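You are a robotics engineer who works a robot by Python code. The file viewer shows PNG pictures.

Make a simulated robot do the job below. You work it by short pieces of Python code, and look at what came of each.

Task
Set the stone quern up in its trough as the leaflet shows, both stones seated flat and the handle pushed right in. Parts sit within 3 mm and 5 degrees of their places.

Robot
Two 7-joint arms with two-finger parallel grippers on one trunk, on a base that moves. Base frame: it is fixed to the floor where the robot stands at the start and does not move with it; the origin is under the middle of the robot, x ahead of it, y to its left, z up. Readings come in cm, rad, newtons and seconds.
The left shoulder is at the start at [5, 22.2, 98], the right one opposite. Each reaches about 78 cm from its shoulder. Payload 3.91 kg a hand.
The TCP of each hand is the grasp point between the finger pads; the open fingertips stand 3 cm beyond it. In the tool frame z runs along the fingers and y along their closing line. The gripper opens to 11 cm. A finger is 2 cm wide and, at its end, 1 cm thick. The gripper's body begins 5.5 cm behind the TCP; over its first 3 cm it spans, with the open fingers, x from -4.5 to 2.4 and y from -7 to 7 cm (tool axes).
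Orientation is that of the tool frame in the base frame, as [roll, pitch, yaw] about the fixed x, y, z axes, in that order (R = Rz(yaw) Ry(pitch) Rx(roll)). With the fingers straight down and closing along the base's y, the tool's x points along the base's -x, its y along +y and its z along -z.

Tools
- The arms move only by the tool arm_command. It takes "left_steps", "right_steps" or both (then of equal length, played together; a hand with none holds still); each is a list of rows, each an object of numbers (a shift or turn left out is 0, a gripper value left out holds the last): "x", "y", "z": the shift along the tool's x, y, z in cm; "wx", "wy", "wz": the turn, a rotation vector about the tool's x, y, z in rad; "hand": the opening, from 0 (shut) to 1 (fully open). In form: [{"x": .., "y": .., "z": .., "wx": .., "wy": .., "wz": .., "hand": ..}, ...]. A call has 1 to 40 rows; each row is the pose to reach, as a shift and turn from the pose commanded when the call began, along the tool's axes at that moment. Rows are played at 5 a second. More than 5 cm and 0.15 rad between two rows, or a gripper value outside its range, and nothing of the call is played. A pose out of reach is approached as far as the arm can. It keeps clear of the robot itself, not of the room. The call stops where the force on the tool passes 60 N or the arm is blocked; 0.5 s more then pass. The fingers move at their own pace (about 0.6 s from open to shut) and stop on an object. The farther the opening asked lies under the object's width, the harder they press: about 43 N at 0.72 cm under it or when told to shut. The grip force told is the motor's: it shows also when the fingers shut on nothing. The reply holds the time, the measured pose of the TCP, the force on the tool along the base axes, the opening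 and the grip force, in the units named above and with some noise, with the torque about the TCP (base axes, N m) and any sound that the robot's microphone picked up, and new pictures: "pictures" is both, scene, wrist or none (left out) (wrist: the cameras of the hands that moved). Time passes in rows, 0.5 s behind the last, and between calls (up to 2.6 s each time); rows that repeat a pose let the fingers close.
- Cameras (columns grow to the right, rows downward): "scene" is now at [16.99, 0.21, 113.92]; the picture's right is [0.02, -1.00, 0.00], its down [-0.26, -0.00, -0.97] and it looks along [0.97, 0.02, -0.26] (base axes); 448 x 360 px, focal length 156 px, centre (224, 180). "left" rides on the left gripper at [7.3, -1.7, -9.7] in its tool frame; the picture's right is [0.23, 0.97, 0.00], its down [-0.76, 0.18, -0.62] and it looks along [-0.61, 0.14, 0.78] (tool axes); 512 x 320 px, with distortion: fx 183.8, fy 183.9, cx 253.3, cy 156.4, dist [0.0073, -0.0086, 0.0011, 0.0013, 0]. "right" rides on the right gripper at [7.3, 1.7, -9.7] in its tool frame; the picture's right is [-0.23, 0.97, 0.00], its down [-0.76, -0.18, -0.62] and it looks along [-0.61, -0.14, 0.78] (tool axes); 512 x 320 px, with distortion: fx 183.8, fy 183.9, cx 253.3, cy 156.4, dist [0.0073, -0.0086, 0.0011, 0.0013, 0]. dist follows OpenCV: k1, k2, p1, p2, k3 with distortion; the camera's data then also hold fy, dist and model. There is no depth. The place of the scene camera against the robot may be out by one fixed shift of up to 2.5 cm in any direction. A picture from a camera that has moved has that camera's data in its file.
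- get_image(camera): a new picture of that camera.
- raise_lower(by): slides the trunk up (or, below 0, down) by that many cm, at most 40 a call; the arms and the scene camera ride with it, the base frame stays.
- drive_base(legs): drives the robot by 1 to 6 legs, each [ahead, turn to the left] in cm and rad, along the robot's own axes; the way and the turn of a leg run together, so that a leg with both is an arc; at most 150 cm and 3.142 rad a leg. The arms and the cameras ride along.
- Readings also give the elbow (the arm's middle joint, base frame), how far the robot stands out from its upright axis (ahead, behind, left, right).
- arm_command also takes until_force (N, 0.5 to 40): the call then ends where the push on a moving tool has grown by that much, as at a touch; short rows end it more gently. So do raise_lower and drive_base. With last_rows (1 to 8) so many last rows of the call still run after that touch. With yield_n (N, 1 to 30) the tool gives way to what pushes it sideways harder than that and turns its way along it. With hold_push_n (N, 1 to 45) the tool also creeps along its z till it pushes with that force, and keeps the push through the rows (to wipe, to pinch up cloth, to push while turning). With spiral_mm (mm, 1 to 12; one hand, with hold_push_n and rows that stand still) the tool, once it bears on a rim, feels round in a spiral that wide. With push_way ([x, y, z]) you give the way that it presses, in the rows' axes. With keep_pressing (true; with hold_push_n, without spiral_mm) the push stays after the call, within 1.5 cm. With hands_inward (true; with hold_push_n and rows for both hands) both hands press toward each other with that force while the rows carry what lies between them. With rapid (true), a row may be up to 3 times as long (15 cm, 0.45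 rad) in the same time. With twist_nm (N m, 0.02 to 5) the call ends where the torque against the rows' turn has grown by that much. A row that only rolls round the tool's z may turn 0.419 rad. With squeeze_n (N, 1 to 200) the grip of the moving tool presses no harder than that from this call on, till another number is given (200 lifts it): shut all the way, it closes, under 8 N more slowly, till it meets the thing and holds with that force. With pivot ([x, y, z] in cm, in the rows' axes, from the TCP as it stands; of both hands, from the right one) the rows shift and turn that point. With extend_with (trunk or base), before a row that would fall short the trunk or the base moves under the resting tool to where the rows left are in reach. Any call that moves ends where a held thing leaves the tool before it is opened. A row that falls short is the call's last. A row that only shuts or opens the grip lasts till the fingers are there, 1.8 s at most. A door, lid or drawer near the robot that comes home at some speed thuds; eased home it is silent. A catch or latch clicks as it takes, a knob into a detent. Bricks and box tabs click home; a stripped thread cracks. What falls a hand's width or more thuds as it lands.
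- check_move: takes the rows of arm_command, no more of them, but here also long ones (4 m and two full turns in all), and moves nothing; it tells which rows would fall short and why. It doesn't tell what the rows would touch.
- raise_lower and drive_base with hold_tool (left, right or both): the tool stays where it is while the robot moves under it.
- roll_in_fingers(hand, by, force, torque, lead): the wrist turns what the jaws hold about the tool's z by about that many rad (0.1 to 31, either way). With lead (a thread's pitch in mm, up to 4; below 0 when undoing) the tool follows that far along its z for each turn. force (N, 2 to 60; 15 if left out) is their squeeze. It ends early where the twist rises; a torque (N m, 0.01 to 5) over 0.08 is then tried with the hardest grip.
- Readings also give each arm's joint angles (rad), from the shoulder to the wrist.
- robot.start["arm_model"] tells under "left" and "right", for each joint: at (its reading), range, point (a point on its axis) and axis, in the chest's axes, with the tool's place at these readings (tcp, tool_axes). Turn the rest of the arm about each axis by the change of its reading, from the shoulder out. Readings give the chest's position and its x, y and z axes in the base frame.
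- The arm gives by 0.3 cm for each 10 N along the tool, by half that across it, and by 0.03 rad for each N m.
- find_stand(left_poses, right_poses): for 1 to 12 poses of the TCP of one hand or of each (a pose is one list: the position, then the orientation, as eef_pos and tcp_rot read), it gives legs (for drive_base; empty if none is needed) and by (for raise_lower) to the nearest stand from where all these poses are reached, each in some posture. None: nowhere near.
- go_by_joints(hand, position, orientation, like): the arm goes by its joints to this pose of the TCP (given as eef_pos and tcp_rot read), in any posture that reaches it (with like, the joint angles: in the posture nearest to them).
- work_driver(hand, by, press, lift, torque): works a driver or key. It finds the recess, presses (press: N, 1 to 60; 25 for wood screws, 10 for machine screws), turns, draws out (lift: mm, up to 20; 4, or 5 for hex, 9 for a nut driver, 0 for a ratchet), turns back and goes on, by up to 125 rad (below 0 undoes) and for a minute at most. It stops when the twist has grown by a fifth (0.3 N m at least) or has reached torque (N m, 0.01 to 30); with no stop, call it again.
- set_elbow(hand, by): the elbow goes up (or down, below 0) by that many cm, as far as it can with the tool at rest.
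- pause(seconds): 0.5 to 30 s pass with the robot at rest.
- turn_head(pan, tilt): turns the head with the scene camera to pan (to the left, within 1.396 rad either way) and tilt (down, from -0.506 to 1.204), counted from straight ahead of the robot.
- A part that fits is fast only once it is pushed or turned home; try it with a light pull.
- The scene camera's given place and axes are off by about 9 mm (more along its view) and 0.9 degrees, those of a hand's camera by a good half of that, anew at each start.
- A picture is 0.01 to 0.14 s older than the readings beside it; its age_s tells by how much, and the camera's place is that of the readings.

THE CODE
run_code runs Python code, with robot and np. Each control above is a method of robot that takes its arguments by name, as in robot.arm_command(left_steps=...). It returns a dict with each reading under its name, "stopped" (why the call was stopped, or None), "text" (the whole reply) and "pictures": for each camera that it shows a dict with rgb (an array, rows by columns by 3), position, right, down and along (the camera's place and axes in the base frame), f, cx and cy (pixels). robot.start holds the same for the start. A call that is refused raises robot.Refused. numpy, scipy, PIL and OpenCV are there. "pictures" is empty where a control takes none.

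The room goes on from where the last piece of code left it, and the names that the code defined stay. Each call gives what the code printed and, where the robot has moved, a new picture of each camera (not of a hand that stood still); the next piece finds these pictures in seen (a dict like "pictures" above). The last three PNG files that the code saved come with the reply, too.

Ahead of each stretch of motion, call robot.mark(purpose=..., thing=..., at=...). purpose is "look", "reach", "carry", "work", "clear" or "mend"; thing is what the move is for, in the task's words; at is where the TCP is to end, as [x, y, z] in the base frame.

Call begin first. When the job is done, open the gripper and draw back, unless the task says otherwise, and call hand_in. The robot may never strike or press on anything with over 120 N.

Request:
begin()

```text
The code runs in /workdir/runs/start0.
t: 0.0
left_eef_pos: [38.39, 12.9, 113.77]
left_tcp_rot: [-3.141, 0.0, -3.14]
left_contact_force: [0.1, 0.7, 0.0]
left_ft_torque: [0.0, -0.01, 0.0]
left_gripper_width: 11.0
left_gripper_force: 0.0
left_joint angles: [2.452, 0.443, -1.695, 1.302, -0.836, 2.011, -2.161]
left_elbow: [22.97, 32.99, 119.37]
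right_eef_pos: [34.95, -19.96, 115.61]
right_tcp_rot: [3.141, -0.001, -3.142]
right_contact_force: [-0.1, -0.3, 0.1]
right_ft_torque: [-0.01, 0.0, -0.01]
right_gripper_width: 10.99
right_gripper_force: 0.1
right_joint angles: [2.714, 0.593, -1.986, 1.395, -0.703, 2.011, -2.342]
right_elbow: [16.6, -37.24, 121.0]
trunk travel left (down, up): [-22.2, 26.1]
robot x, y, heading: [0.24, 0.09, -0.002]
stands out: [43.0, 29.3, 39.8, 44.6]
chest position: [-0.02, 0.09, 98.05]
chest axes: [[1.0, 0.0, 0.0], [0.0, 1.0, 0.0], [0.0, 0.0, 1.0]]
head pan, tilt: [0.016, 0.262]
at 0 s; pictures: scene, right, left
```

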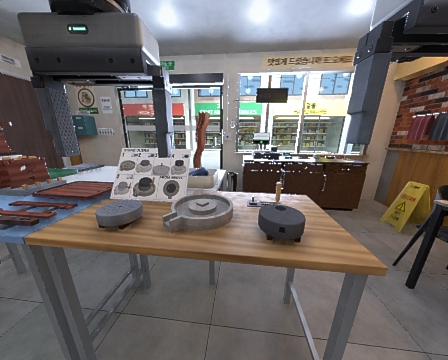

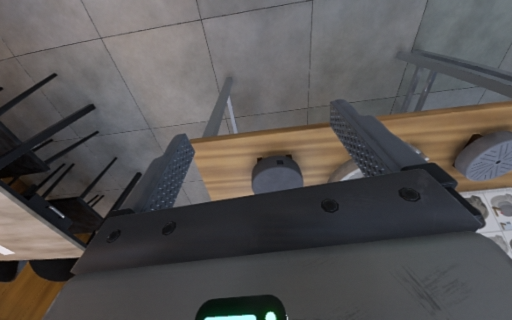

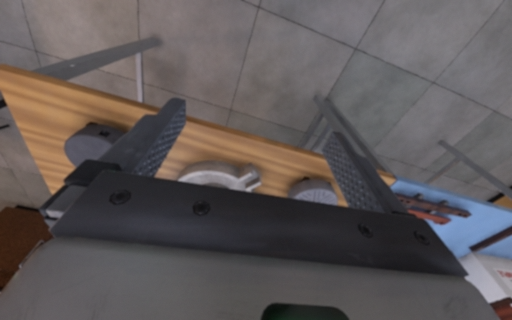

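```python
from PIL import Image
import cv2
s=robot.start
print(s.keys())
for k,v in s['pictures'].items():
    print(k,{a:b for a,b in v.items() if a!='rgb'})
print(s['arm_model'])
def crop(p,box,scale,name):
    im=Image.fromarray(p['rgb'] if isinstance(p,dict) else p).crop(box)
    im=im.resize((int(im.width*scale),int(im.height*scale)),Image.BICUBIC); im.save(name)
crop(s['pictures']['scene'],(80,130,330,260),5,'a.png')
crop(s['pictures']['scene'],(105,140,200,210),12,'b.png')
```

```text
dict_keys(['stopped', 'text', 't', 'left_eef_pos', 'left_tcp_rot', 'left_contact_force', 'left_ft_torque', 'left_gripper_width', 'left_gripper_force', 'left_joint angles', 'left_elbow', 'right_eef_pos', 'right_tcp_rot', 'right_contact_force', 'right_ft_torque', 'right_gripper_width', 'right_gripper_force', 'right_joint angles', 'right_elbow', 'trunk travel left (down, up)', 'robot x, y, heading', 'stands out', 'chest position', 'chest axes', 'head pan, tilt', 'pictures', 'arm_model'])
scene {'position': array([ 16.99,   0.21, 113.92]), 'right': array([ 0.0161, -0.9999,  0.    ]), 'down': array([-0.2582, -0.0042, -0.9661]), 'along': array([ 0.966 ,  0.0156, -0.2583]), 'f': 156.4, 'cx': 224.0, 'cy': 180.0, 'age_s': 0.046}
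right {'position': array([ 27.78, -18.23, 125.17]), 'right': array([0.2269, 0.9739, 0.0015]), 'down': array([ 0.7608, -0.1781,  0.6241]), 'along': array([ 0.6082, -0.1405, -0.7813]), 'f': 183.8, 'cx': 253.3, 'cy': 156.4, 'fy': 183.9, 'dist': array([ 0.0073, -0.0086,  0.0011,  0.0013,  0.    ]), 'model': 'radial', 'age_s': 0.041}
left {'position': array([ 30.97,  10.98, 123.44]), 'right': array([-2.298e-01,  9.732e-01, -3.000e-04]), 'down': array([0.7608, 0.1798, 0.6236]), 'along': array([ 0.607 ,  0.1431, -0.7818]), 'f': 183.8, 'cx': 253.3, 'cy': 156.4, 'fy': 183.9, 'dist': array([ 0.0073, -0.0086,  0.0011,  0.0013,  0.    ]), 'model': 'radial', 'age_s': 0.043}
{'left': {'at': [2.45236, 0.44279, -1.69384, 1.30271, -0.83671, 2.00992, -2.16054], 'range': [[-1.15192, 2.96706], [-0.40143, 2.56563], [-2.56563, 2.56563], [0.03491, 2.51327], [-2.86234, 2.86234], [-2.00713, 2.00713], [-3.00197, 3.00197]], 'point': [[5.0, 15.78, 0.0], [5.0, 22.22, 0.0], [10.13, 26.05, 6.23], [22.83, 33.18, 21.25], [28.39, 27.56, 26.39], [38.27, 12.85, 34.73], [38.27, 12.84, 29.23]], 'axis': [[0.0, -1.0, 0.0], [-0.7717, 0.0, 0.6359], [-0.5746, -0.4284, -0.6973], [0.7325, 0.1109, -0.6717], [-0.5043, 0.7513, -0.4258], [0.8303, 0.5574, 0.0001], [-0.0005, 0.0005, 1.0]], 'slides': [False, False, False, False, False, False, False], 'tcp': [38.28, 12.83, 15.73], 'tool_axes': [[-1.0, -0.0015, -0.0005], [-0.0015, 1.0, -0.0005], [0.0005, -0.0005, -1.0]]}, 'right': {'at': [2.71381, 0.59359, -1.98618, 1.39522, -0.70267, 2.00992, -2.34171], 'range': [[-1.15192, 2.96706], [-0.40143, 2.56563], [-2.56563, 2.56563], [0.03491, 2.51327], [-2.86234, 2.86234], [-2.00713, 2.00713], [-3.00197, 3.00197]], 'point': [[5.0, -15.78, 0.0], [5.0, -22.22, 0.0], [8.07, -27.22, 6.73], [16.39, -37.35, 23.04], [22.68, -32.74, 28.34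], [35.03, -20.03, 36.67], [35.03, -20.02, 31.17]], 'axis': [[0.0, -1.0, 0.0], [0.9099, 0.0, -0.4148], [0.3439, -0.5594, 0.7542], [-0.7388, 0.3346, 0.585], [0.6307, 0.6491, 0.4253], [-0.7172, 0.6968, 0.0001], [0.0001, 0.0002, -1.0]], 'slides': [False, False, False, False, False, False, False], 'tcp': [35.03, -20.02, 17.67], 'tool_axes': [[-1.0, 0.0, -0.0001], [0.0, 1.0, 0.0002], [0.0001, 0.0002, -1.0]]}}
at 0 s; pictures: a.png, b.png
```

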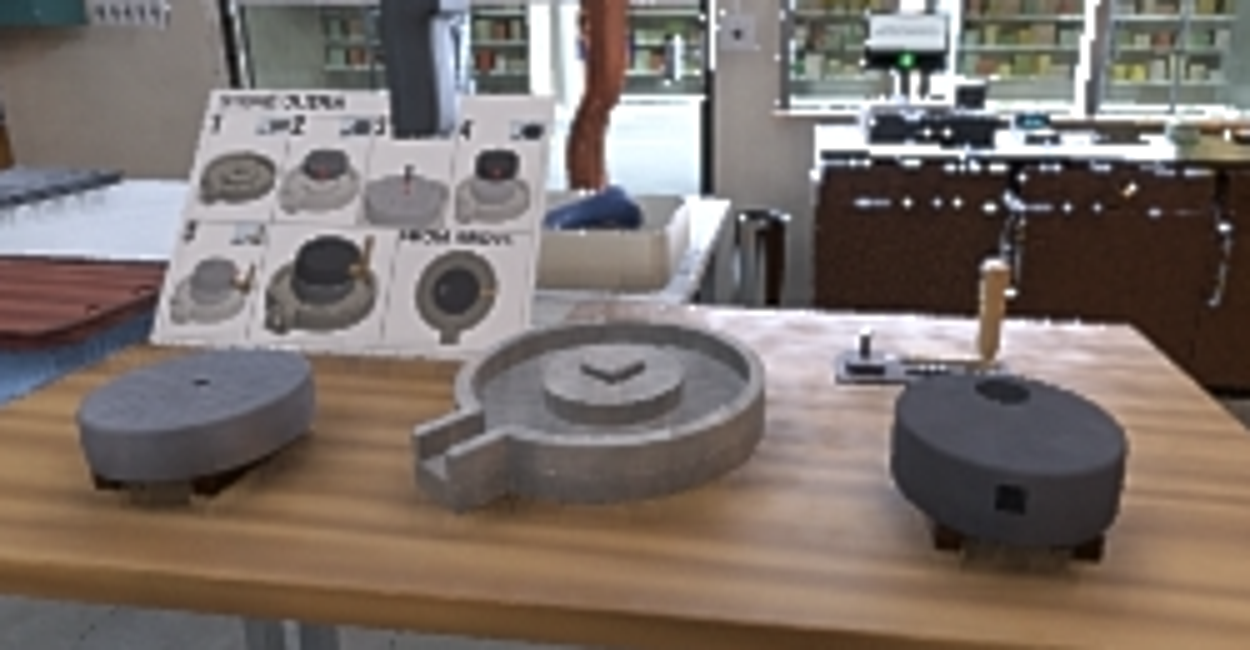

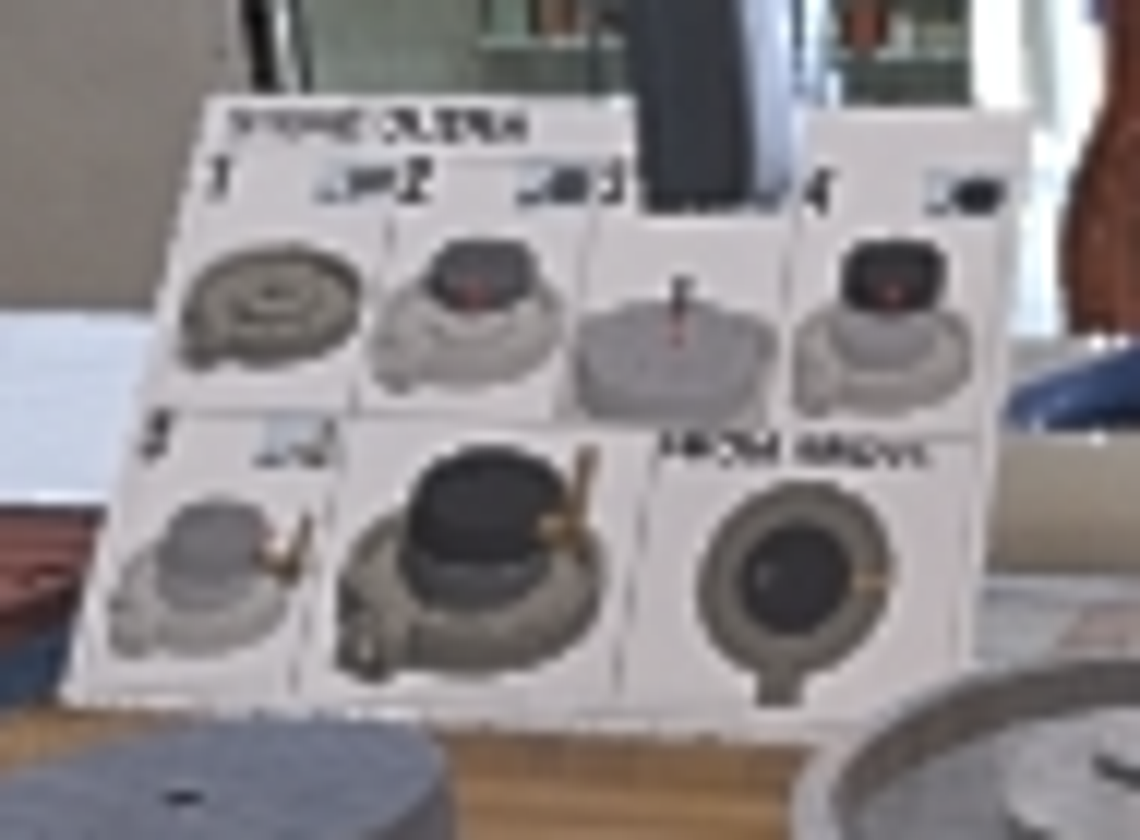

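```python
from scipy.spatial.transform import Rotation as Rot
def ray(p,u,v):
    if 'dist' in p:
        K=np.array([[p['f'],0,p['cx']],[0,p['fy'],p['cy']],[0,0,1]])
        x,y=cv2.undistortPoints(np.array([[[u,v]]],float),K,np.array(p['dist']))[0,0]
    else:
        x,y=(u-p['cx'])/p['f'],(v-p['cy'])/p['f']
    d=x*np.array(p['right'])+y*np.array(p['down'])+np.array(p['along'])
    return np.array(p['position']),d/np.linalg.norm(d)
def onz(p,u,v,z):
    o,d=ray(p,u,v); return o+d*(z-o[2])/d[2]
def proj(p,X):
    X=np.atleast_2d(X)-p['position']
    c=np.stack([X@p['right'],X@p['down'],X@p['along']],1)
    x,y=c[:,0]/c[:,2],c[:,1]/c[:,2]
    if 'dist' in p:
        k1,k2,p1,p2,k3=p['dist']; r2=x*x+y*y; g=1+k1*r2+k2*r2*r2
        x,y=x*g+2*p1*x*y+p2*(r2+2*x*x), y*g+p1*(r2+2*y*y)+2*p2*x*y
    return np.stack([p['f']*x+p['cx'],p.get('fy',p['f'])*y+p['cy']],1)
def tri(obs):
    A=np.zeros((3,3));b=np.zeros(3)
    rs=[ray(*o) for o in obs]
    for o,d in rs:
        M=np.eye(3)-np.outer(d,d);A+=M;b+=M@o
    X=np.linalg.solve(A,b)
    return X,[float(np.linalg.norm(np.cross(X-o,d))) for o,d in rs]
def avg(cam,n=6):
    ps=[robot.get_image(camera=cam)['pictures'][cam] for _ in range(n)]
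    p=dict(ps[-1]); p['rgb']=np.mean([q['rgb'] for q in ps],0).round().astype(np.uint8)
    for k in ('position','right','down','along'): p[k]=np.mean([q[k] for q in ps],0)
    return p
from PIL import ImageDraw
def gcrop(p,box,scale,name,step=10,pts=None,gamma=1.0):
    a=p['rgb']
    if gamma!=1: a=(255*(a/255.)**gamma).astype(np.uint8)
    im=Image.fromarray(a).crop(box)
    im=im.resize((int(im.width*scale),int(im.height*scale)),Image.BICUBIC)
    d=ImageDraw.Draw(im)
    for u in range((box[0]//step+1)*step,box[2],step):
        x=(u-box[0]+.5)*scale; d.line([(x,0),(x,8)],fill='yellow'); d.text((x+2,8),str(u),fill='yellow')
    for v in range((box[1]//step+1)*step,box[3],step):
        y=(v-box[1]+.5)*scale; d.line([(0,y),(8,y)],fill='yellow'); d.text((10,y-5),str(v),fill='yellow')
    if pts is not None:
        for u,v in pts:
            x=(u-box[0]+.5)*scale;y=(v-box[1]+.5)*scale
            d.ellipse([x-1,y-1,x+1,y+1],fill='red')
    im.save(name)
S0=avg('scene');L0=avg('left');R0=avg('right')
gcrop(S0,(20,140,400,290),3.5,'a.png',20)
gcrop(R0,(170,90,512,260),4,'b.png',20)
gcrop(L0,(0,50,420,230),3.5,'c.png',20)
```

```text
at 0 s; pictures: a.png, b.png, c.png
```

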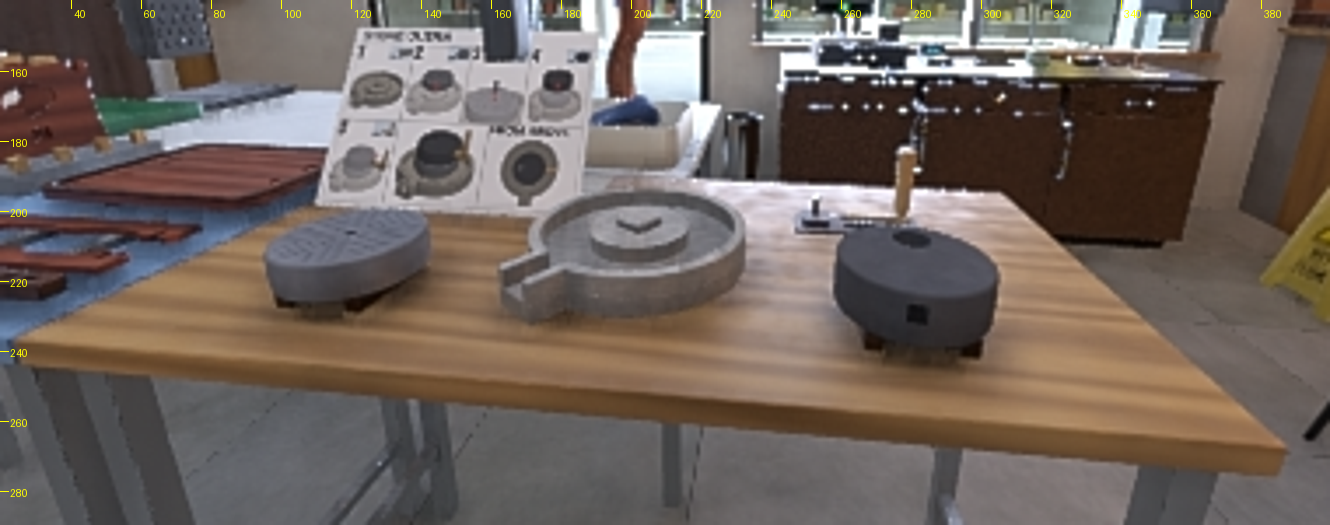

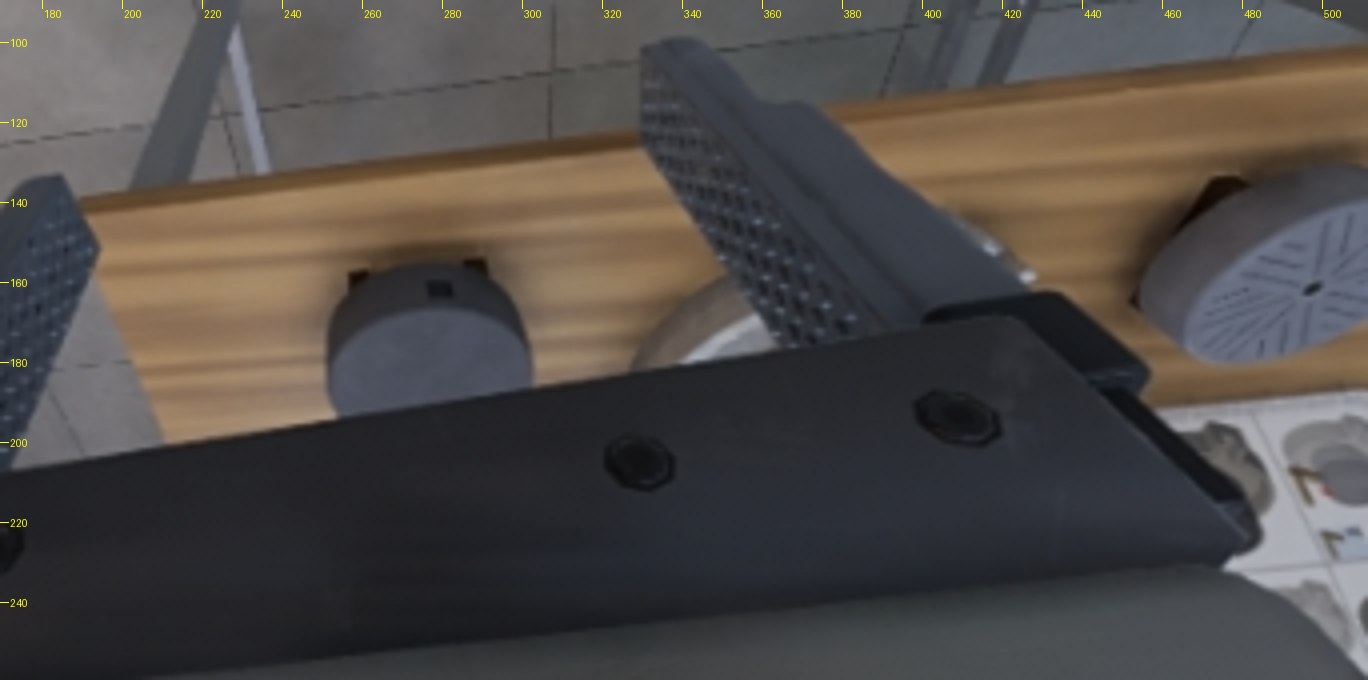

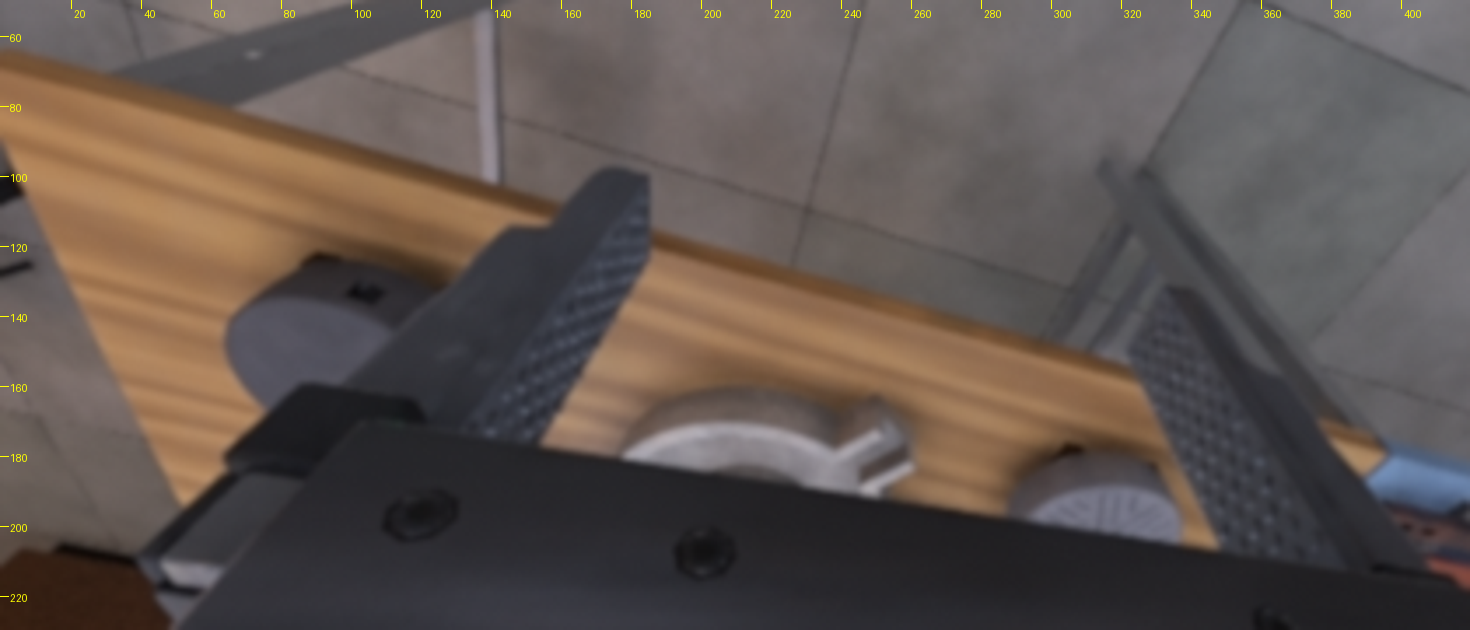

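```python
print('socket',tri([(S0,281.5,229.3),(R0,279.5,161.7),(L0,104,133)]))
print('socket',tri([(R0,279.5,161.7),(L0,104,133)]))
print('lower hole',tri([(S0,119.8,205.8),(R0,497.6,161.6)]))
print('table left corner',tri([(S0,24,237),(L0,396,178)]))
for z in (72,74,76,78,80):
    print(z,[onz(S0,u,v,z).round(1)[:2] for u,v in [(24,237),(386.5,267.5),(305,194.5),(105,199)]])
    print('   R',[onz(R0,u,v,z).round(1)[:2] for u,v in [(192,143),(326,126.5),(500,105)]],'L',[onz(L0,u,v,z).round(1)[:2] for u,v in [(2,70),(190,123),(394,178)]])
```

```text
socket (array([ 61.92581102, -18.2924065 ,  85.54048784]), [0.642112743228575, 0.3519191606573382, 0.43841021371875477])
socket (array([ 61.73255709, -18.573437  ,  85.73303494]), [0.21171144909601208, 0.21171144909600964])
lower hole (array([77.80262954, 44.8426097 , 85.16830702]), [1.1830711709576582, 1.1830711709576676])
table left corner (array([59.36988309, 62.97629223, 83.81252137]), [0.9020540447270328, 0.9020540447270238])
72 [array([75.5, 89. ]), array([ 61. , -53.6]), array([131.5, -60.4]), array([119.9,  86.8])]
   R [array([ 58.4, -47.3]), array([62.4, -1.8]), array([66.6, 50.3])] L [array([ 57.6, -51.6]), array([62.5, -2. ]), array([68.7, 76.6])]
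74 [array([72.7, 84.8]), array([ 58.9, -51. ]), array([126.1, -57.5]), array([115. ,  82.7])]
   R [array([ 57.3, -46.2]), array([61.1, -2.4]), array([65.1, 47.8])] L [array([ 56.5, -49.2]), array([61.2, -1.5]), array([67.2, 74.1])]
76 [array([69.9, 80.5]), array([ 56.8, -48.5]), array([120.6, -54.6]), array([110.1,  78.5])]
   R [array([ 56.1, -45.1]), array([59.8, -3. ]), array([63.7, 45.2])] L [array([ 55.5, -46.8]), array([60. , -0.9]), array([65.8, 71.5])]
78 [array([67.1, 76.3]), array([ 54.7, -45.9]), array([115.1, -51.7]), array([105.2,  74.4])]
   R [array([ 55., -44.]), array([58.5, -3.6]), array([62.2, 42.6])] L [array([ 54.5, -44.3]), array([58.8, -0.4]), array([64.3, 69. ])]
80 [array([64.3, 72. ]), array([ 52.6, -43.3]), array([109.7, -48.8]), array([100.3,  70.3])]
   R [array([ 53.8, -42.9]), array([57.2, -4.3]), array([60.8, 40. ])] L [array([ 53.4, -41.9]), array([57.6,  0.1]), array([62.8, 66.4])]
at 0 s; pictures: none, as the robot has not moved
```

```python
gcrop(S0,(88,185,240,240),9,'a.png',10)
gcrop(S0,(238,175,315,250),12,'b.png',10,gamma=0.7)
gcrop(S0,(105,142,195,205),14,'c.png',10)
```

```text
at 0 s; pictures: a.png, b.png, c.png
```

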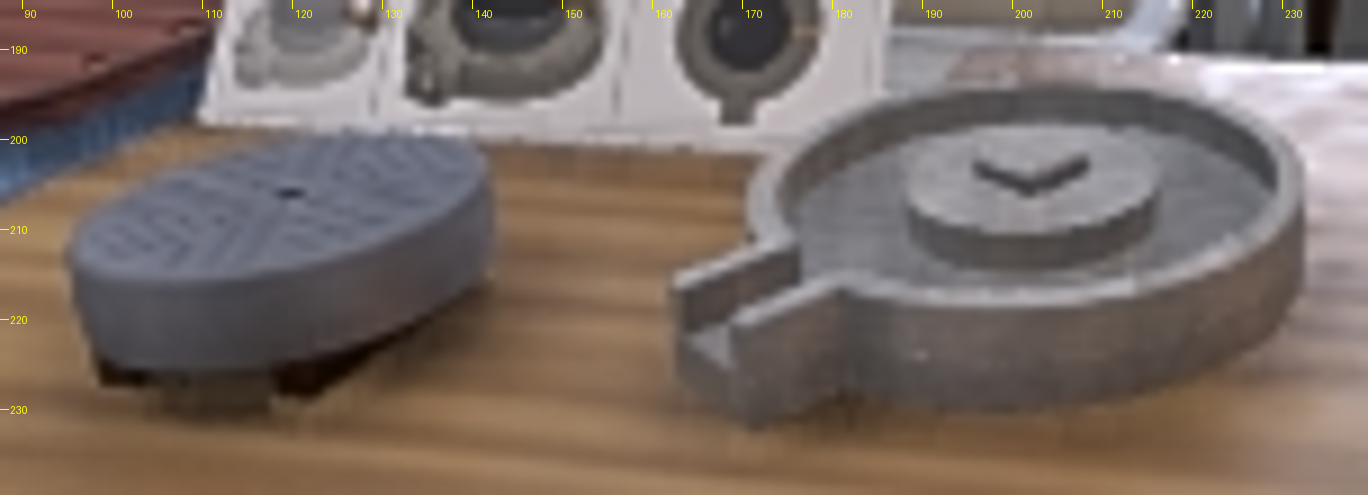

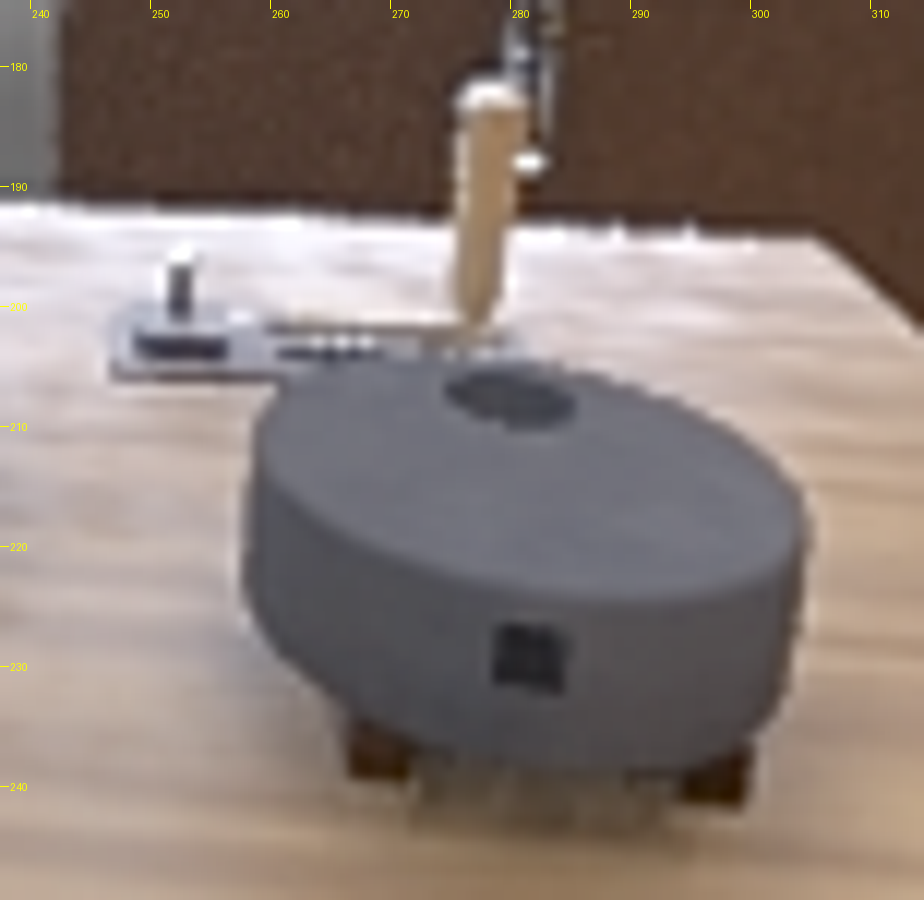

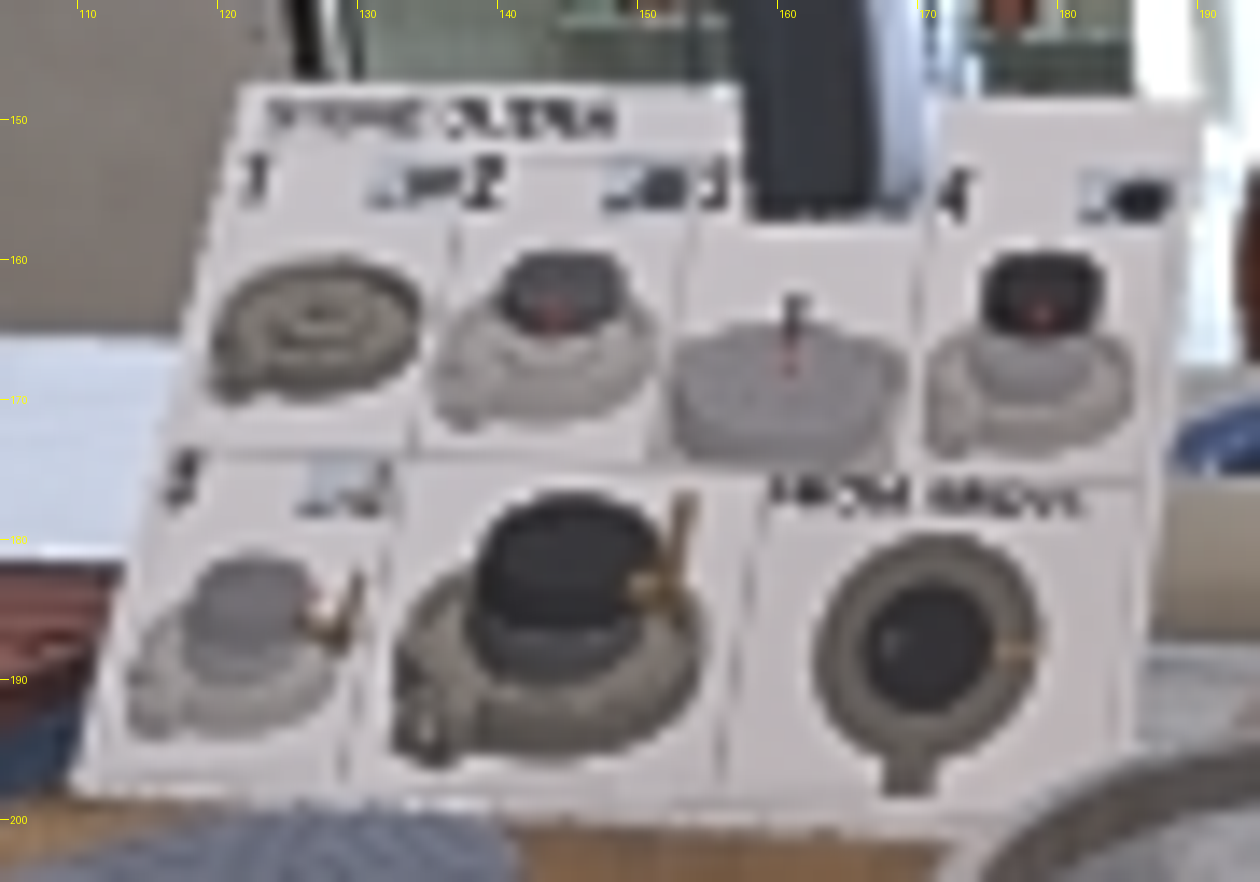

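```python
from scipy.optimize import least_squares
def px(box,scale,pts): return [((x/scale)+box[0]-.5,(y/scale)+box[1]-.5) for x,y in pts]
def circ(P):
    P=np.array(P)[:,:2];A=np.c_[2*P,np.ones(len(P))];c=np.linalg.lstsq(A,(P**2).sum(1),rcond=None)[0]
    r=np.sqrt(c[2]+c[0]**2+c[1]**2);return c[:2].round(2),round(r,2),round(np.std(np.linalg.norm(P-c[:2],axis=1)),2)
A=(88,185);B=(238,175)
low=px(A,9,[(70,255),(120,277),(200,280),(300,268),(400,238),(470,198),(487,165),(440,137),(350,134),(250,155),(150,192)])
up=px(B,12,[(255,440),(290,510),(400,565),(520,592),(650,600),(760,580),(805,520),(750,440),(640,385),(500,360),(350,365)])
tr=px(A,9,[(748,205),(800,135),(900,97),(1050,82),(1200,103),(1280,145),(1303,195),(1250,262),(1150,297),(1020,308),(900,300)])
ped=px(A,9,[(908,185),(950,140),(1040,125),(1120,140),(1157,178),(1110,222),(1030,234),(950,222)])
for z in (85,86,87,88):
    print(z,'low',circ([onz(S0,*q,z) for q in low]),'up',circ([onz(S0,*q,z) for q in up]),'tr',circ([onz(S0,*q,z) for q in tr]),'ped',circ([onz(S0,*q,z) for q in ped]))
print('spout',[onz(S0,*q,85.5).round(1) for q in px(A,9,[(672,280),(735,328),(775,243),(845,285)])])
print('boss',[onz(S0,*q,86).round(1) for q in px(A,9,[(975,168),(1028,193),(1088,165)])])
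print('pin',[onz(S0,*q,82).round(1) for q in px(B,12,[(180,320),(265,330),(475,335)])])
print('leaflet',[onz(S0,u,v,80.5).round(1) for u,v in [(110,198),(184,203)]])

AM=robot.start['arm_model']
def fk(hand,q):
    m=AM[hand];R=np.eye(3);t=np.zeros(3);pts=[]
    for i in range(7):
        p=np.array(m['point'][i]);a=np.array(m['axis'][i]);a=a/np.linalg.norm(a)
        pts.append(R@p+t)
        Ri=Rot.from_rotvec(a*(q[i]-m['at'][i])).as_matrix()
        t=R@(p-Ri@p)+t;R=R@Ri
    return R@np.array(m['tcp'])+t,R@np.array(m['tool_axes']).T,np.array(pts)
def ik(hand,p,R,q0,w=0.02):
    rg=np.array(AM[hand]['range']);q0=np.clip(q0,rg[:,0]+1e-3,rg[:,1]-1e-3)
    def f(q):
        a,b,_=fk(hand,q);return np.r_[a-p,20*Rot.from_matrix(b@R.T).as_rotvec(),w*(q-q0)]
    r=least_squares(f,q0,bounds=(rg[:,0],rg[:,1]),max_nfev=60)
    return r.x,np.linalg.norm(r.fun[:6]),np.minimum(r.x-rg[:,0],rg[:,1]-r.x).min()
print(fk('left',robot.start['left_joint angles']))
```

```text
85 low (array([79.3, 46.4]), np.float64(8.35), np.float64(0.24)) up (array([ 74.37, -21.51]), np.float64(8.72), np.float64(0.14)) tr (array([82.74, 11.4 ]), np.float64(13.85), np.float64(0.43)) ped (array([82.8 , 11.16]), np.float64(6.54), np.float64(0.32))
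86 low (array([77.14, 44.81]), np.float64(8.06), np.float64(0.23)) up (array([ 72.38, -20.76]), np.float64(8.42), np.float64(0.14)) tr (array([80.47, 11.01]), np.float64(13.37), np.float64(0.42)) ped (array([80.52, 10.78]), np.float64(6.32), np.float64(0.3))
87 low (array([74.99, 43.21]), np.float64(7.77), np.float64(0.22)) up (array([ 70.4, -20. ]), np.float64(8.12), np.float64(0.13)) tr (array([78.2 , 10.62]), np.float64(12.89), np.float64(0.4)) ped (array([78.25, 10.4 ]), np.float64(6.09), np.float64(0.29))
88 low (array([72.83, 41.61]), np.float64(7.48), np.float64(0.21)) up (array([ 68.42, -19.25]), np.float64(7.81), np.float64(0.13)) tr (array([75.92, 10.24]), np.float64(12.41), np.float64(0.39)) ped (array([75.97, 10.03]), np.float64(5.86), np.float64(0.28))
spout [array([70.5, 24.6, 85.5]), array([66.6, 20.5, 85.5]), array([74. , 21.4, 85.5]), array([70.2, 17.1, 85.5])]
boss [array([81.3, 13.8, 86. ]), array([78.4, 10.7, 86. ]), array([81.8,  8.2, 86. ])]
pin [array([ 93.6, -13.5,  82. ]), array([ 92.6, -17. ,  82. ]), array([ 92.2, -25.9,  82. ])]
leaflet [array([100.6,  67.5,  80.5]), array([94.1, 22.8, 80.5])]
(array([38.29086241, 12.86815405, 15.7085298 ]), array([[-9.99997926e-01, -2.15710712e-03, -1.41331547e-03],
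       [-2.15689156e-03,  9.99998923e-01,  2.21099882e-05],
       [ 1.41251591e-03,  2.59086567e-05, -9.99999251e-01]]), array([[ 5.        , 15.78      ,  0.        ],
       [ 5.        , 22.22      ,  0.        ],
       [10.13173065, 26.05169468,  6.22753213],
       [22.83788   , 33.18608723, 21.2402438 ],
       [28.40984858, 27.57406574, 26.37599893],
       [38.31720518, 12.87823489, 34.70852202],
       [38.30669005, 12.87110343, 29.2085276 ]]))
at 0 s; pictures: none, as the robot has not moved
```

```python
def Rz(a): return Rot.from_euler('z',a).as_matrix()
def toolR(az,tilt):
    # fingers point along azimuth az, tilt below level; camera side (tool x) up/forward
    z=np.array([np.cos(az)*np.cos(tilt),np.sin(az)*np.cos(tilt),-np.sin(tilt)])
    x=np.array([np.cos(az)*np.sin(tilt),np.sin(az)*np.sin(tilt),np.cos(tilt)])
    return np.stack([x,np.cross(z,x),z],1)
def pair(c,yaw,tilt,r=7.0):
    out={}
    for h,sg in(('left',1),('right',-1)):
        az=yaw-sg*np.pi/2;R=toolR(az,tilt)
        tip=np.array(c)-r*np.array([np.cos(az),np.sin(az),0])
        out[h]=(tip-3*R[:,2],R)
    return out
rng=np.random.default_rng(0)
def ikall(h,p,R,n=10):
    rg=np.array(AM[h]['range']);res=[]
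    for i in range(n):
        q0=np.array(robot.start[h+'_joint angles']) if i==0 else rng.uniform(rg[:,0],rg[:,1])
        q,e,m=ik(h,p,R,q0)
        if e<0.1: res.append((m,q,i))
    return res
d=np.radians
import time;t0=time.time()
for tilt in (30,):
  for name,c,yaw in [('low',(36.6,32.4,84.5),25),('lowT',(45,0,88),-12),('up',(35.3,-31.5,85),-35),('upT',(45,0,93),22)]:
    P=pair(np.array(c)-[0,0,98],d(yaw),d(tilt))
    for h in P:
        r=ikall(h,*P[h],n=6)
        print(tilt,name,h)
        for m,q,i in r: print('     ',i,round(m,2),q.round(2),fk(h,q)[2][3].round(0))
print(time.time()-t0)
```

```text
30 low left
      0 0.61 [ 2.04  1.94 -1.96  1.8  -0.71  1.34 -1.33] [-3. 51. -5.]
      1 0.56 [ 2.12  1.95 -2.01  1.8  -0.74  1.36 -1.31] [-3. 51. -6.]
      2 0.0 [ 0.05  0.73  0.84  1.8  -1.3   2.01 -0.92] [  7.  43. -21.]
      3 0.15 [-0.1   0.84  0.82  1.8  -1.2   1.86 -0.98] [  4.  45. -19.]
      5 0.0 [ 0.05  0.73  0.84  1.8  -1.3   2.01 -0.92] [  7.  43. -21.]
30 low right
      0 0.24 [ 1.76 -0.17 -1.98  1.04 -0.07  0.85 -1.48] [ 34. -15.   5.]
      2 0.23 [ 1.26 -0.17 -1.14  1.04 -1.24  1.17 -1.01] [ 33. -15.  -8.]
      5 0.13 [ 1.92 -0.27 -2.29  1.04  0.44  0.89 -1.73] [ 32. -13.   8.]
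30 lowT left
      0 0.61 [ 1.85  0.77 -1.95  1.5  -0.29  1.09 -1.49] [27. 42.  5.]
      1 0.71 [ 1.32  0.77 -1.16  1.5  -0.83  1.29 -1.14] [27. 42. -5.]
      4 0.0 [ 0.86  0.17 -0.08  1.5   1.49 -2.01  2.24] [ 29.  27. -18.]
      5 0.0 [ 2.17 -0.4   2.52  1.5   1.52  1.88 -2.49] [29. 12. 14.]
30 lowT right
      0 0.21 [ 2.23  0.93 -2.35  2.01 -0.22  0.47 -1.3 ] [ 21. -45.  10.]
      2 0.0 [ 0.62  0.01  0.1   2.01  1.17 -2.01  2.57] [ 24. -23. -23.]
      3 0.5 [ 1.59  1.08 -1.56  2.01 -0.95  0.68 -0.72] [ 21. -47.   0.]
      4 0.5 [ 1.88  1.05 -1.91  2.01 -0.72  0.57 -0.89] [ 21. -47.   4.]
      5 0.5 [ 1.    0.95 -0.82  2.01 -1.29  0.99 -0.51] [ 21. -46.  -9.]
30 up left
      0 0.16 [ 1.59 -0.24 -1.7   0.78 -0.43  1.18 -1.44] [33. 13.  0.]
      5 0.04 [ 1.85 -0.36 -2.34  0.78 -2.74 -1.18  1.39] [32. 10.  6.]
30 up right
      0 0.4 [ 2.15  2.16 -1.93  2.03 -0.89  1.29 -1.08] [ -7. -48.  -9.]
      1 0.09 [ 2.88  0.59  2.14  2.03  0.86  1.26 -2.67] [ 12. -40.  23.]
      2 0.47 [-0.55  0.85  1.06  2.03 -1.09  1.54 -0.91] [ -4. -46. -16.]
      3 0.0 [-0.    0.6   1.01  2.03 -1.36  2.01 -0.74] [  6. -40. -24.]
      4 0.1 [-0.1   2.46 -1.    2.03 -2.42 -1.15  0.59] [  8. -42.  22.]
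      5 0.48 [-0.58  0.86  1.06  2.03 -1.08  1.53 -0.92] [ -4. -46. -16.]
30 upT left
      0 0.28 [ 2.38  1.01 -2.29  2.17 -0.71  0.36 -0.61] [18. 47. 12.]
      1 0.0 [ 0.74  0.44 -0.18  2.17  1.36 -1.61  3.  ] [ 25.  34. -19.]
      3 0.0 [ 1.38  1.08 -1.13  2.17  1.78 -0.81  3.  ] [20. 48. -2.]
      4 0.09 [ 0.71  0.15 -0.01  2.17  1.2  -1.9   2.91] [ 26.  27. -21.]
      5 0.05 [ 1.63  1.12 -1.42  2.17  1.88 -0.69  2.96] [20. 48.  1.]
30 upT right
      0 0.52 [ 1.95  0.59 -2.04  1.23 -0.13  1.38 -1.6 ] [ 29. -37.   9.]
      2 0.45 [ 1.47  0.6  -1.17  1.23  2.38 -1.56  1.92] [ 30. -38.  -2.]
      3 0.0 [ 2.17  0.43 -2.51  1.23 -2.86 -1.4   1.28] [ 29. -33.  14.]
      4 0.56 [ 1.69  0.64 -1.58  1.23 -0.48  1.44 -1.38] [ 30. -38.   3.]
2.2157225608825684
at 0 s; pictures: none, as the robot has not moved
```

```python
robot.mark(purpose="look",thing="trough and stones on the table",at=list(robot.start['right_eef_pos']))
r=robot.turn_head(pan=0.0,tilt=0.72)
print(r['text'])
S1=avg('scene')
gcrop(S1,(0,0,448,360),3,'a.png',20)
```

```text
t: 1.3
left_eef_pos: [38.39, 12.91, 113.77]
left_tcp_rot: [-3.141, 0.0, -3.14]
left_contact_force: [-0.5, -0.5, -0.1]
left_ft_torque: [0.0, 0.01, 0.01]
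left_gripper_width: 11.0
left_gripper_force: 0.1
left_joint angles: [2.452, 0.443, -1.695, 1.302, -0.836, 2.011, -2.161]
left_elbow: [22.97, 32.99, 119.37]
right_eef_pos: [34.95, -19.96, 115.61]
right_tcp_rot: [3.141, -0.001, -3.142]
right_contact_force: [0.3, -0.6, 1.0]
right_ft_torque: [0.01, 0.03, 0.01]
right_gripper_width: 10.99
right_gripper_force: 0.1
right_joint angles: [2.714, 0.593, -1.986, 1.395, -0.703, 2.011, -2.342]
right_elbow: [16.6, -37.24, 121.0]
trunk travel left (down, up): [-22.2, 26.1]
robot x, y, heading: [0.24, 0.09, -0.002]
stands out: [43.0, 29.3, 39.8, 44.6]
chest position: [-0.02, 0.09, 98.05]
chest axes: [[1.0, 0.0, 0.0], [0.0, 1.0, 0.0], [0.0, 0.0, 1.0]]
head pan, tilt: [-0.002, 0.719]
at 1 s; pictures: scene, a.png
```

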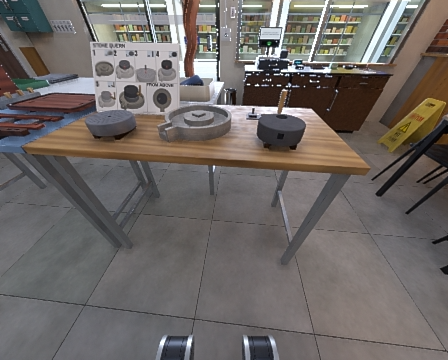

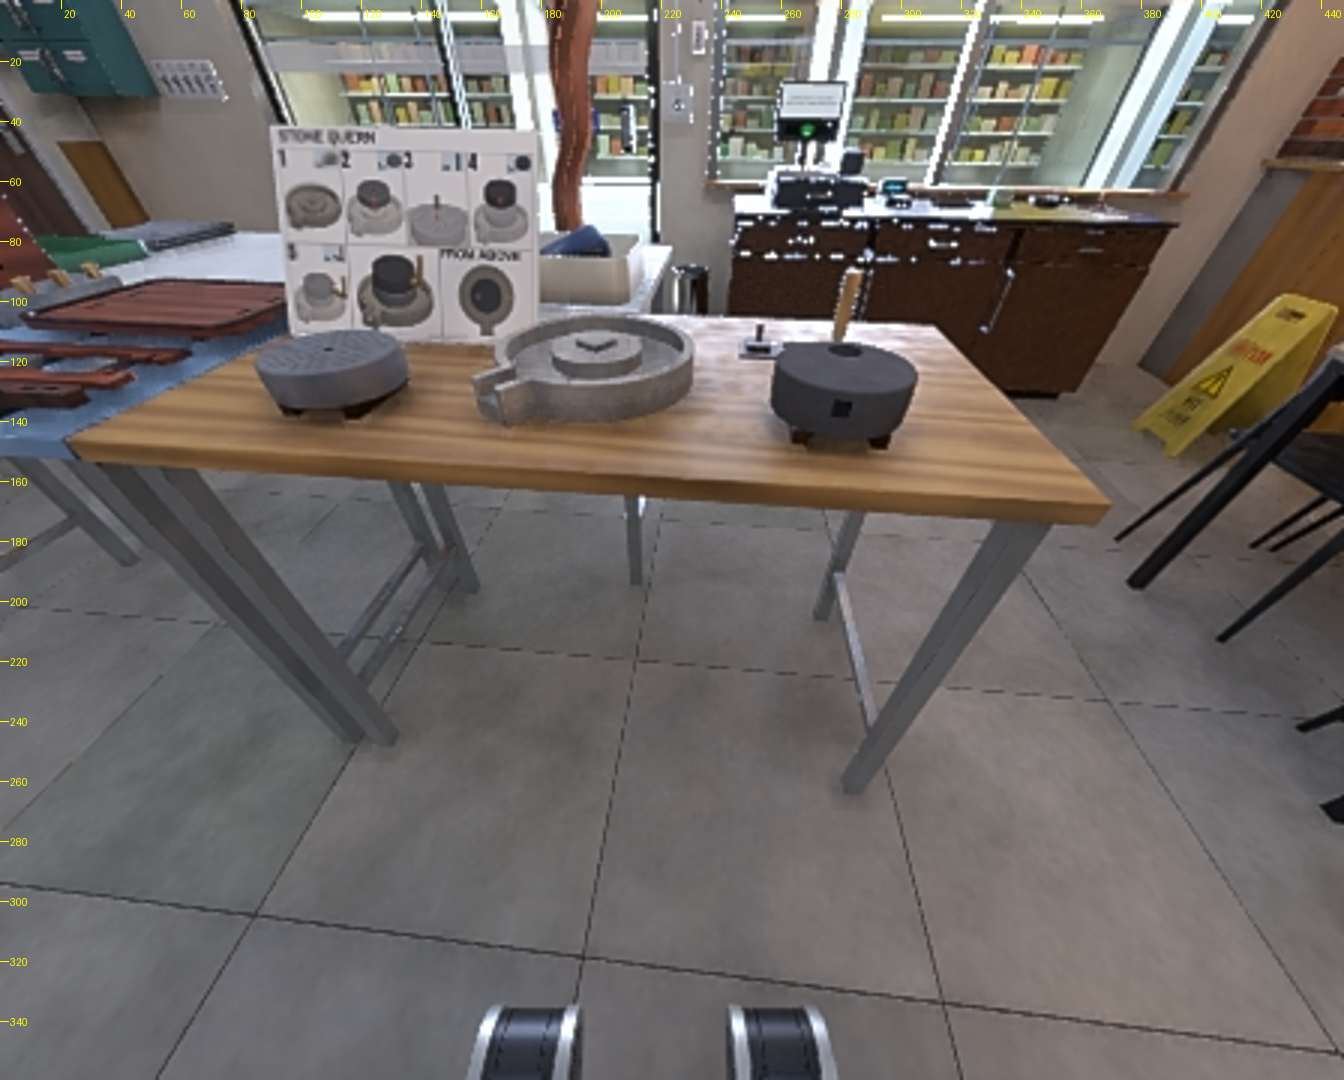

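```python
print(S1['position'],S1['along'])
for z in (10,30,50,77): print(onz(S1,175,335,z).round(1),onz(S1,258,335,z).round(1))
print(onz(S1,128,248,0),onz(S1,284,264,0))
print(onz(S1,22,146.5,80.5),onz(S1,370,168.5,80.5))
gcrop(S1,(85,35,185,120),12,'a.png',10)
```

```text
[ 1.5260e+01 -1.0000e-02  1.0826e+02] [ 0.7519 -0.0009 -0.6593]
[22.2 21.9 10. ] [ 22.1 -15.2  10. ]
[20.8 17.4 30. ] [ 20.7 -12.1  30. ]
[19.4 13.  50. ] [19.3 -9.  50. ]
[17.5  7.  77. ] [17.4 -4.9 77. ]
[66.41271124 67.30950362  0.        ] [ 55.72152889 -39.12350489   0.        ]
[65.10671732 71.88998051 80.5       ] [ 51.99329237 -42.9572103   80.5       ]
at 1 s; pictures: a.png
```

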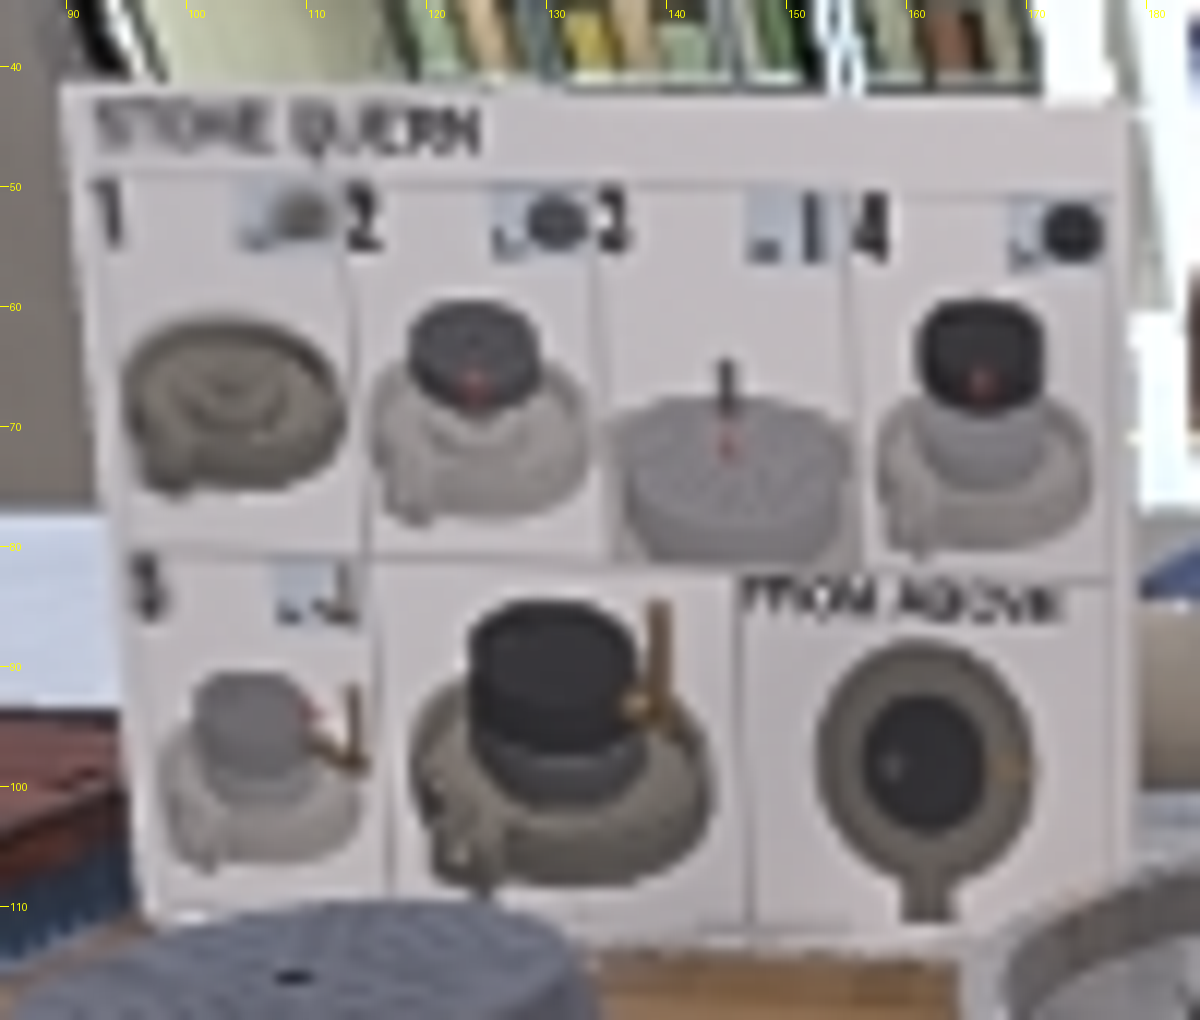

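```python
def arcs(legs):
    x=y=h=0
    for l,a in legs:
        c=l*np.sinc(a/2/np.pi);x+=c*np.cos(h+a/2);y+=c*np.sin(h+a/2);h+=a
    return np.array([x,y,h])
sol=least_squares(lambda v:arcs([(v[0],v[1]),(v[0],v[2])])-[36,15.5,-0.105],[20,.8,-.9]).x
print(sol)
robot.mark(purpose="reach",thing="lower stone",at=[75.5,24.3,113.8])
r=robot.drive_base(legs=[[float(sol[0]),float(sol[1])],[float(sol[0]),float(sol[2])]])
print(r['text'])
S2=avg('scene');L2=avg('left');R2=avg('right')
gcrop(S2,(0,0,448,360),3,'a.png',20)
gcrop(L2,(0,0,512,320),3,'b.png',20)
gcrop(R2,(0,0,512,320),3,'c.png',20)
```

```text
[20.3120841   0.86541974 -0.97041974]
t: 6.6
left_eef_pos: [75.37, 24.24, 113.78]
left_tcp_rot: [-3.141, -0.001, 3.035]
left_contact_force: [0.0, -0.1, -0.3]
left_ft_torque: [0.02, 0.0, -0.02]
left_gripper_width: 11.0
left_gripper_force: 0.0
left_joint angles: [2.45, 0.443, -1.691, 1.302, -0.838, 2.011, -2.159]
left_elbow: [62.27, 46.03, 119.38]
right_eef_pos: [68.72, -8.19, 115.56]
right_tcp_rot: [-3.142, 0.0, 3.035]
right_contact_force: [-0.3, -0.8, -0.7]
right_ft_torque: [-0.01, -0.01, 0.01]
right_gripper_width: 10.99
right_gripper_force: 0.1
right_joint angles: [2.71, 0.593, -1.983, 1.396, -0.705, 2.011, -2.339]
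right_elbow: [48.23, -23.24, 121.11]
trunk travel left (down, up): [-22.2, 26.1]
robot x, y, heading: [36.38, 15.73, -0.108]
stands out: [43.0, 29.3, 39.8, 44.6]
chest position: [35.91, 15.57, 97.99]
chest axes: [[0.9943, -0.1069, 0.0001], [0.1069, 0.9943, 0.0001], [-0.0001, -0.0001, 1.0]]
head pan, tilt: [-0.002, 0.721]
at 7 s; pictures: scene, right, left, a.png, b.png, c.png
```

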